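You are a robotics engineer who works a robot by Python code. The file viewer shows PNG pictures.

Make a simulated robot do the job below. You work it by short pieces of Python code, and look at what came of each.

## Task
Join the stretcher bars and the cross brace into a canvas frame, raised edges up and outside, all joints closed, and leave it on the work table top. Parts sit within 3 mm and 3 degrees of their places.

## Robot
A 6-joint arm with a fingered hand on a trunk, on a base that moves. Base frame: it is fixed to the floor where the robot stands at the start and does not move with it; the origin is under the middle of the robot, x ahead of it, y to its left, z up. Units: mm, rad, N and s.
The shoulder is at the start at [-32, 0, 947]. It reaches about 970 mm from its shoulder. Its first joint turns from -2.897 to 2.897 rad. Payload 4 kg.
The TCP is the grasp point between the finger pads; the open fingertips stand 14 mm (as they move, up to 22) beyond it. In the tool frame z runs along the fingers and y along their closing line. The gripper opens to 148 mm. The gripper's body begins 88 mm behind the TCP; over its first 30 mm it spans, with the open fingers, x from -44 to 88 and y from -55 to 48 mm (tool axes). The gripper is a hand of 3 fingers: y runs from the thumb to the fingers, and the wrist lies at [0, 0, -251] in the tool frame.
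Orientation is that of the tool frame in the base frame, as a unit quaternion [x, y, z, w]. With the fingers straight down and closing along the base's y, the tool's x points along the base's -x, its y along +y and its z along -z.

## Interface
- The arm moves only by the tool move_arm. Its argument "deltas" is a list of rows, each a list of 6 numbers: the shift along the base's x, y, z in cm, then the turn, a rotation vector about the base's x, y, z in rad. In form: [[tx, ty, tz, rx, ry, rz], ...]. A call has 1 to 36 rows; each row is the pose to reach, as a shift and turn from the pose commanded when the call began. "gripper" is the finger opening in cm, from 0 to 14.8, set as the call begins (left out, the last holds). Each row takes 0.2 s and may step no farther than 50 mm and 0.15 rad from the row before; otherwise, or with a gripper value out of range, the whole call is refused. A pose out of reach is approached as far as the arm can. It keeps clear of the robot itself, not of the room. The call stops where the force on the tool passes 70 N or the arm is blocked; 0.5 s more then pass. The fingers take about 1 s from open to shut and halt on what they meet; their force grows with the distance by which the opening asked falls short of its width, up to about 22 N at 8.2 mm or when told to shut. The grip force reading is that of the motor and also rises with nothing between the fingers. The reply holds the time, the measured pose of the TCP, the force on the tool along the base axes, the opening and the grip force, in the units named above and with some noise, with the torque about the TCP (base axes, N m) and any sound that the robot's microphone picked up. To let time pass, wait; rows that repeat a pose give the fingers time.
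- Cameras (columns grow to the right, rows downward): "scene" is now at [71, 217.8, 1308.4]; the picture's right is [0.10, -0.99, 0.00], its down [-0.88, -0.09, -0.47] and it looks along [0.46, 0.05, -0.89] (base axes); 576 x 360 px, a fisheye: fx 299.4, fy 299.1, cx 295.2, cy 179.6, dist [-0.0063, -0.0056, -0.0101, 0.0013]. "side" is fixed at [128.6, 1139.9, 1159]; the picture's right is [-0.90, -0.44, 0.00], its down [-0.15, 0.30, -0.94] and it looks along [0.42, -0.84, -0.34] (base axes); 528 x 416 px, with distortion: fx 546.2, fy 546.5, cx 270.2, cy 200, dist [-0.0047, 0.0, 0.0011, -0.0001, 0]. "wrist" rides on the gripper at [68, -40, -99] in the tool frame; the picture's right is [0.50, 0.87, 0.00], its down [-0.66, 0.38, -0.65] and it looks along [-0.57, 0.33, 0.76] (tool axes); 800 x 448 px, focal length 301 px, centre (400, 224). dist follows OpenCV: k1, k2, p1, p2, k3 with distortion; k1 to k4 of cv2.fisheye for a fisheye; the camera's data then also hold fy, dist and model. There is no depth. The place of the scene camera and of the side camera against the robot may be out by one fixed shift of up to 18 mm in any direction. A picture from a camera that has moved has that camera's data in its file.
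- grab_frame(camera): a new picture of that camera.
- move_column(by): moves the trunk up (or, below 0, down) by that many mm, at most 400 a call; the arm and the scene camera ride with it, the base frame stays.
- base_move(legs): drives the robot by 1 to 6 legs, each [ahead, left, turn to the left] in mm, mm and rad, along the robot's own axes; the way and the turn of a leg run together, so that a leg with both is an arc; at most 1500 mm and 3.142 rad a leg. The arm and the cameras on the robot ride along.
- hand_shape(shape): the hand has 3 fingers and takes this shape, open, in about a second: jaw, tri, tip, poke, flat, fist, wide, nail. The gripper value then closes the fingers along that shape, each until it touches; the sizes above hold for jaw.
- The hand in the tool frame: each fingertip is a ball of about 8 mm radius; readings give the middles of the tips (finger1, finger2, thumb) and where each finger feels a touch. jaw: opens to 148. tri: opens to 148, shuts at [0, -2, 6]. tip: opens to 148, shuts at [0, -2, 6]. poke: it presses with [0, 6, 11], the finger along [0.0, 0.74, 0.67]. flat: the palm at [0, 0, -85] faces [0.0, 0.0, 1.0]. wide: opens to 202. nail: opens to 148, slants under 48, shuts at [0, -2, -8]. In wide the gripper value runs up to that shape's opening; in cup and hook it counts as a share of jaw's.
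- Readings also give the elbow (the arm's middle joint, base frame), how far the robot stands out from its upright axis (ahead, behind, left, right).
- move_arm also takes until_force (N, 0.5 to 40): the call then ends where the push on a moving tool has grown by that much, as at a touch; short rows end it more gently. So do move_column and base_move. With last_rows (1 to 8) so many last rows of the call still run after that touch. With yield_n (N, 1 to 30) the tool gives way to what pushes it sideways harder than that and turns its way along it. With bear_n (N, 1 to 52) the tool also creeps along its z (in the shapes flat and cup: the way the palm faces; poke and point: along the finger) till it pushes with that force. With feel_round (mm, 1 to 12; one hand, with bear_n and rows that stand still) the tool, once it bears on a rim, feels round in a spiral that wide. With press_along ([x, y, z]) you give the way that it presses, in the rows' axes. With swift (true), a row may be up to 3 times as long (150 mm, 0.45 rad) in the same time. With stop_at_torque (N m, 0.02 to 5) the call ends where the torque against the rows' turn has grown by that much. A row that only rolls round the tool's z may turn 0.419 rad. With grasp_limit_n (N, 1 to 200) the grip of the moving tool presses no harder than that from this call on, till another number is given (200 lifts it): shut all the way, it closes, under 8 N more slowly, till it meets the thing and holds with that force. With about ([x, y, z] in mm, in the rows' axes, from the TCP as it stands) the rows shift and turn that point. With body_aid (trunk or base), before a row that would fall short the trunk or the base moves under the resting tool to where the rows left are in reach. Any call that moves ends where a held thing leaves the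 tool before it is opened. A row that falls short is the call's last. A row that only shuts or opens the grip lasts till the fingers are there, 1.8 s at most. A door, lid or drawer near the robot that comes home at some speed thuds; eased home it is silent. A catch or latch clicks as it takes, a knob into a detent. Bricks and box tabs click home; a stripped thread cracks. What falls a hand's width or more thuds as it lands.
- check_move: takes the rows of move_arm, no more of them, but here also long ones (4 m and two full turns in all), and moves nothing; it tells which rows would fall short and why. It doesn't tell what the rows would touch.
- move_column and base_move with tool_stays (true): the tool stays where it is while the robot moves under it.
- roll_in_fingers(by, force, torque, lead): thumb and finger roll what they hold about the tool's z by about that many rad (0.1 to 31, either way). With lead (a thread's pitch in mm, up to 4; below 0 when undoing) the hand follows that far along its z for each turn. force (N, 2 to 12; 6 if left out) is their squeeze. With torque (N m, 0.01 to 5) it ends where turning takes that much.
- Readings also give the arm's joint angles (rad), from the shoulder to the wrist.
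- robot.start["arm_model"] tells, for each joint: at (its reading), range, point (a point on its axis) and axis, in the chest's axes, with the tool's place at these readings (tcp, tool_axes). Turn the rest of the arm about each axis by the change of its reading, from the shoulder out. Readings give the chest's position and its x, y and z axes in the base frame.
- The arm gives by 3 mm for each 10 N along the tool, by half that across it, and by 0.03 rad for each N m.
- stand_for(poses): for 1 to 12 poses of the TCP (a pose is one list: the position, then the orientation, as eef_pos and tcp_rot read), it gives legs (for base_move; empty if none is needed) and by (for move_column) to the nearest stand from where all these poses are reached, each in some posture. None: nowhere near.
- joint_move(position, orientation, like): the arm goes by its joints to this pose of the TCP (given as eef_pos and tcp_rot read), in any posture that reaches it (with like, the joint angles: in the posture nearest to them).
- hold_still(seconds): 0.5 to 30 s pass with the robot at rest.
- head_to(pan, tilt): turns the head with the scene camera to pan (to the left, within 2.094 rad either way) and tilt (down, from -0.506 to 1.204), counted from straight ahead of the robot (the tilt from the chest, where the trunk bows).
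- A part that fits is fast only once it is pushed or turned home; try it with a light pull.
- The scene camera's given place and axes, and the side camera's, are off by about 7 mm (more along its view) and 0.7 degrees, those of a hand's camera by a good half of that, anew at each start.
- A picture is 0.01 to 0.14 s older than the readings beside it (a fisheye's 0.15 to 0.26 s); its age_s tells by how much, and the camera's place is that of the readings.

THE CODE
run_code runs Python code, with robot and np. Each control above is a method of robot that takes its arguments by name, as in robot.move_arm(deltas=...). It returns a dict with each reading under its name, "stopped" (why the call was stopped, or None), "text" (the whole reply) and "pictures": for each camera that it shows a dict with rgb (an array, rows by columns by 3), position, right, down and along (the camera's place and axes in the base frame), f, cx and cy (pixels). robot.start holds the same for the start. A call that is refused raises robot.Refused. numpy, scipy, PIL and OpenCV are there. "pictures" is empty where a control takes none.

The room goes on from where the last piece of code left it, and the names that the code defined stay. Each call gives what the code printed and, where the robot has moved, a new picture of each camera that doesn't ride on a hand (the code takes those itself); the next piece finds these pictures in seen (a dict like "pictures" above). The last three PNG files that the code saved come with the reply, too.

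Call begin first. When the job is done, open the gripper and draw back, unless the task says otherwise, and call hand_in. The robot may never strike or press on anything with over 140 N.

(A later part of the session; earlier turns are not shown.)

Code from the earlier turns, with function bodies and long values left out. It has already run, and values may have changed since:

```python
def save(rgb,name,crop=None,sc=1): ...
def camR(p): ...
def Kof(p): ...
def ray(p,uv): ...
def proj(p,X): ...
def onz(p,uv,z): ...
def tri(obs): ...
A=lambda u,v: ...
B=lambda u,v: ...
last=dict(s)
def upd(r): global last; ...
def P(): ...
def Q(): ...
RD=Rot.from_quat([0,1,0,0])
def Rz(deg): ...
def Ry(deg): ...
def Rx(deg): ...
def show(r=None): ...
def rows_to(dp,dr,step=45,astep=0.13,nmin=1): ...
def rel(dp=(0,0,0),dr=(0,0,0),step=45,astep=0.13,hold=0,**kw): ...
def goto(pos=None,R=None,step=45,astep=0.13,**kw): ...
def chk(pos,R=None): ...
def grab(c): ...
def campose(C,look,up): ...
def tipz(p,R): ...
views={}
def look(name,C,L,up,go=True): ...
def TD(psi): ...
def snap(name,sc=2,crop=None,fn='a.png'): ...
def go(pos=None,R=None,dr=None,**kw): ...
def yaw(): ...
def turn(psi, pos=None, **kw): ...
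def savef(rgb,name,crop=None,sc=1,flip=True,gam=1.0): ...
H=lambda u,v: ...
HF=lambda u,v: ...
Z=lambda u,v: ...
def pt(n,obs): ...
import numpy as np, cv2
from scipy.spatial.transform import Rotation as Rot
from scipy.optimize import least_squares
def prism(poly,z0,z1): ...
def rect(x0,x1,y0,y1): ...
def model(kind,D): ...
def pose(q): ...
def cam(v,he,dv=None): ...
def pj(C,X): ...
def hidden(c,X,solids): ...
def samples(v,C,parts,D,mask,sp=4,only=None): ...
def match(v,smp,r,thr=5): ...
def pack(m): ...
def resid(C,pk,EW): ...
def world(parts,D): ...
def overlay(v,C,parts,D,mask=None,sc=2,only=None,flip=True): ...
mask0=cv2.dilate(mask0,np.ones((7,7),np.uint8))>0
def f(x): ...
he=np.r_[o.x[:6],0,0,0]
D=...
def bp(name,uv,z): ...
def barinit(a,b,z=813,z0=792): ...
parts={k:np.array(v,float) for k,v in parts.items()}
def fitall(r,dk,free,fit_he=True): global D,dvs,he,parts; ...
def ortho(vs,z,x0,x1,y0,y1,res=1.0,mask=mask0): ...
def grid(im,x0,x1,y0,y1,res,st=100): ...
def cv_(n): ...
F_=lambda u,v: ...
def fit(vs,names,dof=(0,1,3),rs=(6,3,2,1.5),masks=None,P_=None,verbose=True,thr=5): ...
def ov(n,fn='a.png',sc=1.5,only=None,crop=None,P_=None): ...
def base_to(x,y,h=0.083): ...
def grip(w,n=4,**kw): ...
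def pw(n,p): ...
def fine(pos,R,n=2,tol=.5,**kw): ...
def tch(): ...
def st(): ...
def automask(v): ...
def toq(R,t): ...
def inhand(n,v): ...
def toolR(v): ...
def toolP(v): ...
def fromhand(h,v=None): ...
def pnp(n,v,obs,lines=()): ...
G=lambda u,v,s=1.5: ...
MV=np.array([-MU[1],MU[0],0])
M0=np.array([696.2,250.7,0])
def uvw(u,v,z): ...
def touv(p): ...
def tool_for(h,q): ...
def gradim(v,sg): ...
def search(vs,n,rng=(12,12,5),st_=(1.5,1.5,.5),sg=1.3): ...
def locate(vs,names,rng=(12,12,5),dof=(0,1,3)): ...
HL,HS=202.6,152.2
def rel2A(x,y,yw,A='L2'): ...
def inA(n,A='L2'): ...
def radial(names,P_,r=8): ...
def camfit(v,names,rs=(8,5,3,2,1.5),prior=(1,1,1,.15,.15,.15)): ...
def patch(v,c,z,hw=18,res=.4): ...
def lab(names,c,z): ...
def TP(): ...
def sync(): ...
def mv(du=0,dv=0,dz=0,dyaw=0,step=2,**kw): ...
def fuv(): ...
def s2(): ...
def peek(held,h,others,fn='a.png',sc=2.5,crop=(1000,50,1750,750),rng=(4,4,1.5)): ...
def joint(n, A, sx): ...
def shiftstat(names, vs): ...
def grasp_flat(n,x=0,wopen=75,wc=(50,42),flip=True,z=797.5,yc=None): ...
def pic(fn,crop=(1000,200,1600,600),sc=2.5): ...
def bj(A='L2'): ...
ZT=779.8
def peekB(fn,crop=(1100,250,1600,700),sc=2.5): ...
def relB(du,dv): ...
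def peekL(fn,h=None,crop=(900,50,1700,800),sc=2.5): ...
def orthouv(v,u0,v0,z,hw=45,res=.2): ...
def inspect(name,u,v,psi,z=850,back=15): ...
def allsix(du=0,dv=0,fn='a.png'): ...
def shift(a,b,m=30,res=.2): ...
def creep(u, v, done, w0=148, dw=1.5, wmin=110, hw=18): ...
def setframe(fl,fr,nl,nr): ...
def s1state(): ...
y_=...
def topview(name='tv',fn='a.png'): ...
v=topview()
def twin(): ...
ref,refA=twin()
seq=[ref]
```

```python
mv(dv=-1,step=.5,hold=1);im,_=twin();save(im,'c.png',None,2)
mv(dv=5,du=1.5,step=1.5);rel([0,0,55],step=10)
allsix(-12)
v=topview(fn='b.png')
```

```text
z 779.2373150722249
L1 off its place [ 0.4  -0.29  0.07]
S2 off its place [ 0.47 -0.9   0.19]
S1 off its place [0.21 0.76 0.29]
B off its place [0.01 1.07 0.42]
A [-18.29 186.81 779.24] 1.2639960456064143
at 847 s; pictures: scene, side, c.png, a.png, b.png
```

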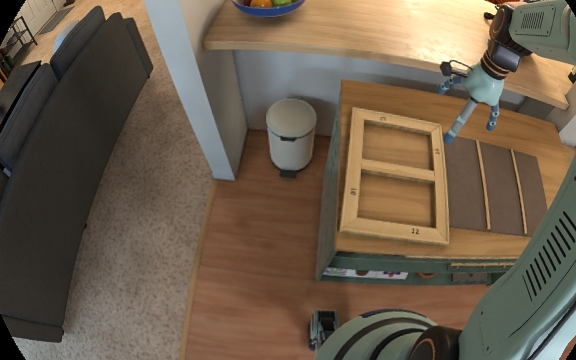

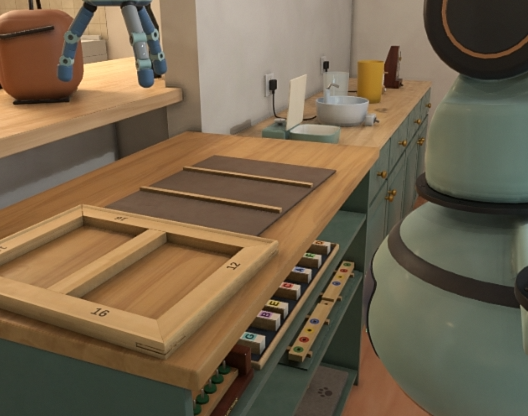

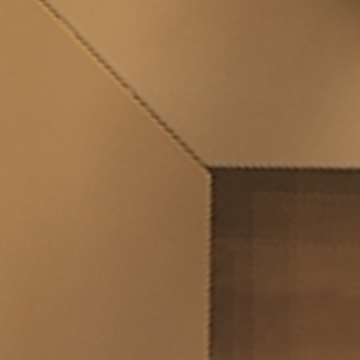

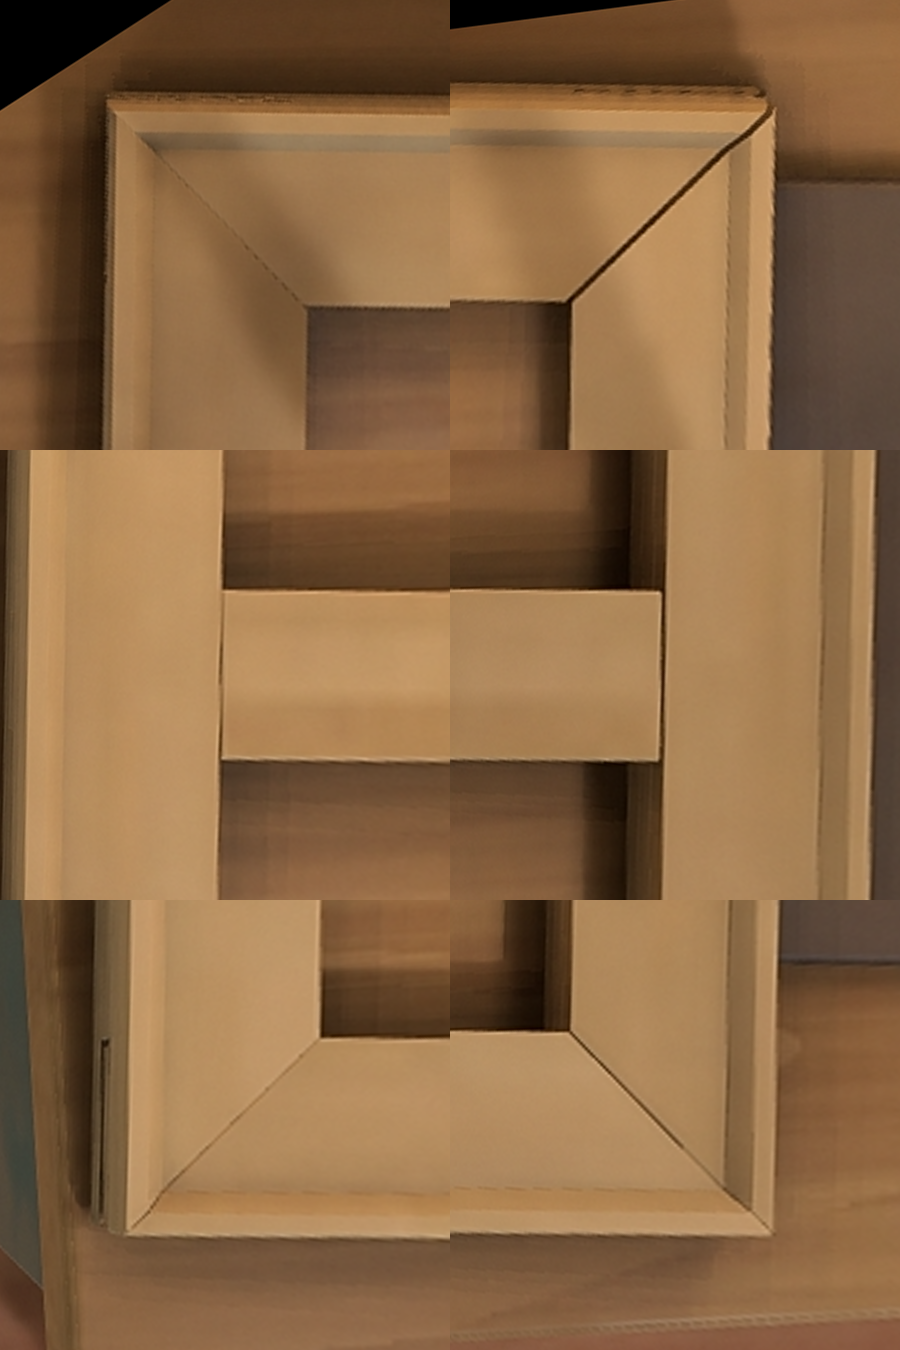

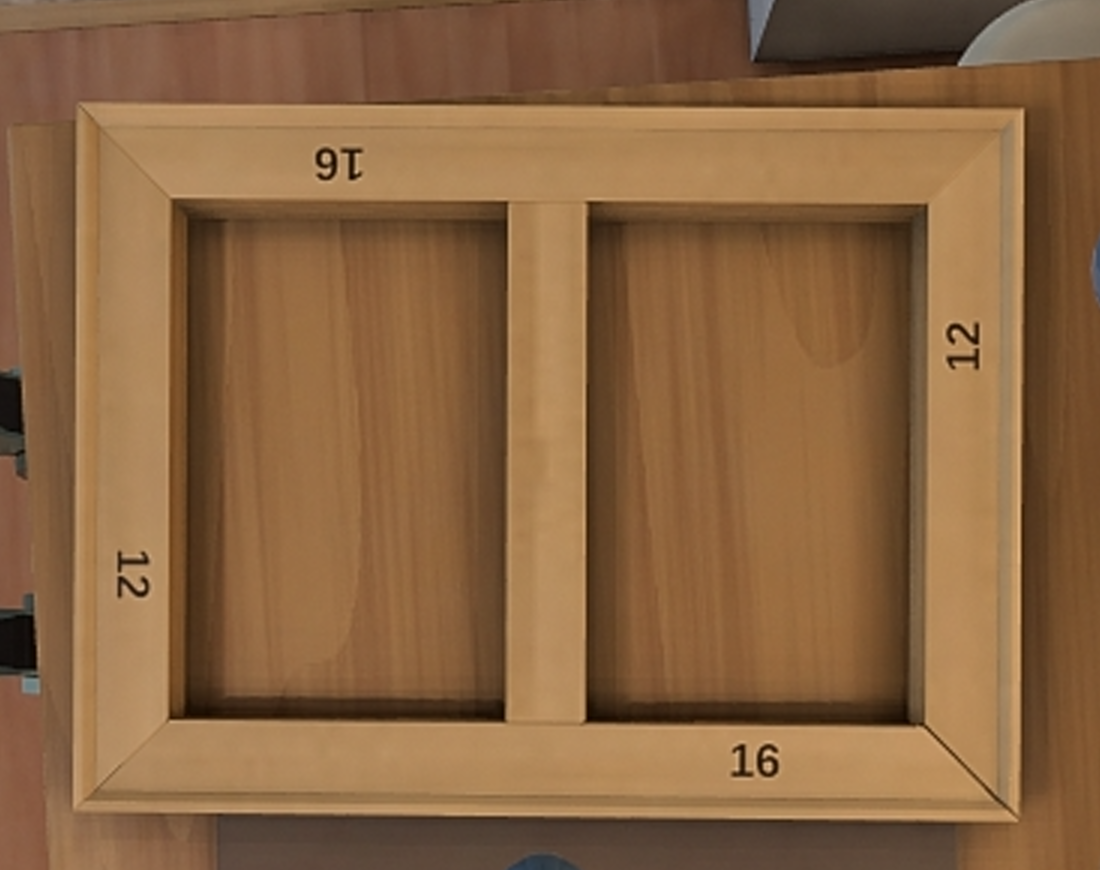

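```python
go(uvw(0,120,930),TD(-100),step=30);snap('b4',fn=None)
go(uvw(-60,60,900),TD(-60),step=30);snap('b5',fn=None)
for n in('M','K1','K2'): parts[n][:3]-=2*MV
shiftstat(['M','K1','K2'],['b4','b5']);print('mat moved',np.linalg.norm(parts['M'][:2]-M0[:2]),'mm, turned',parts['M'][3]-92.02);ov('b4','b.png',1,only=['M','K1','K2'])
go(uvw(-150,200,1080),TD(-60),step=30)
base_to(60,520)
r=upd(robot.hold_still(seconds=3));show()
save(grab('side')['rgb'],'a.png',(0,130,350,400),3)
```

```text
mat [ -1.71 -37.48 785.4 ] 91.37008443913027
mat moved 37.51595975430036 mm, turned -0.6499155608697293
base [60.1, 521.0, 0.077] None
t 859.0 pos [418.0, 369.9, 1081.6] dR(deg) [  0.12  -0.12 -60.16] F [-0.2, 0.0, 0.4] T [0.01, -0.01, -0.01] w 147.4 g 0.1 stop None
at 859 s; pictures: scene, side, b.png, a.png
```

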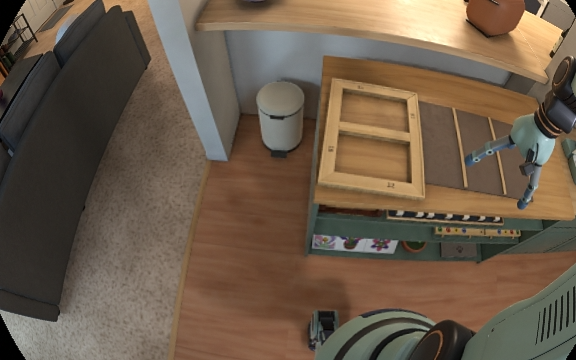

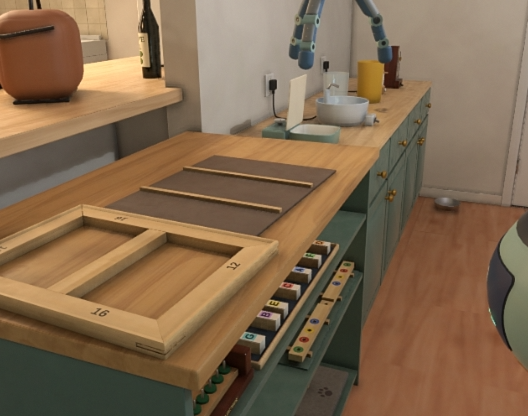

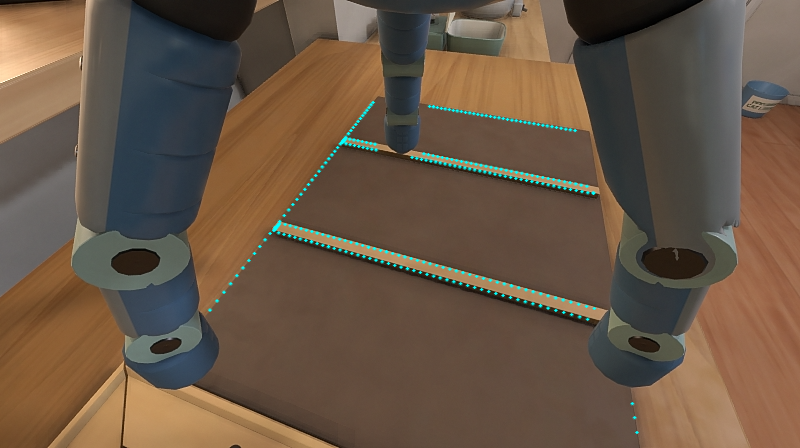

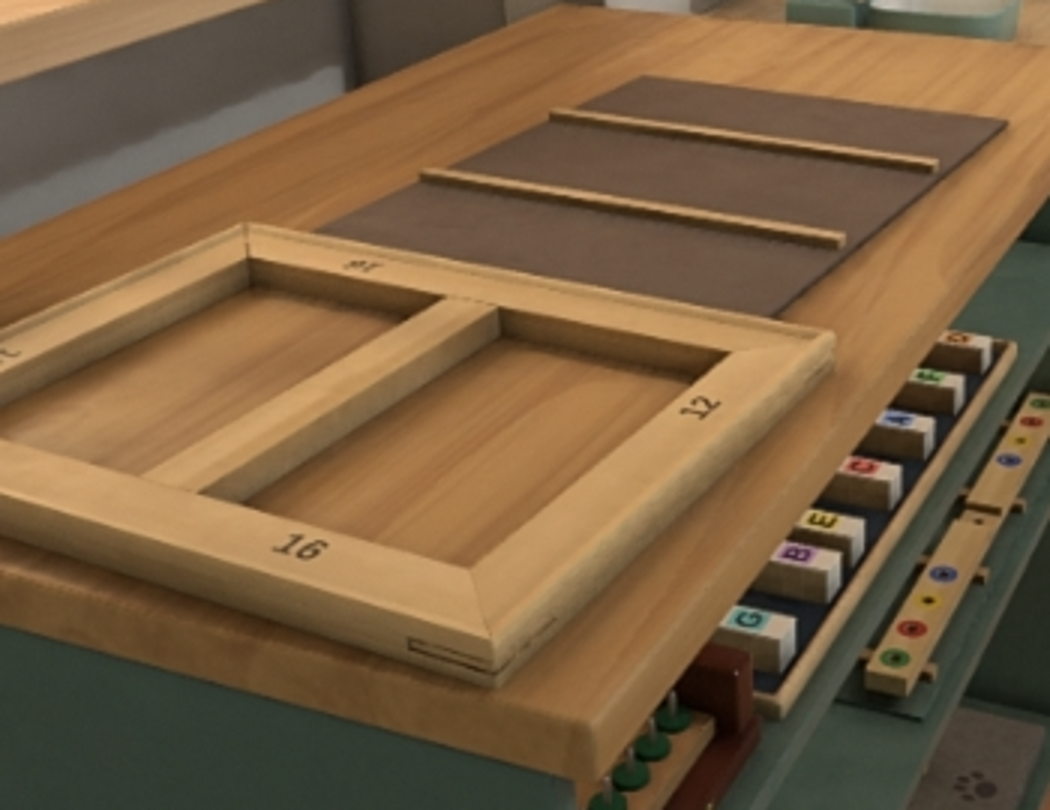

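Request:
hand_in()

```text
Handed in.
```

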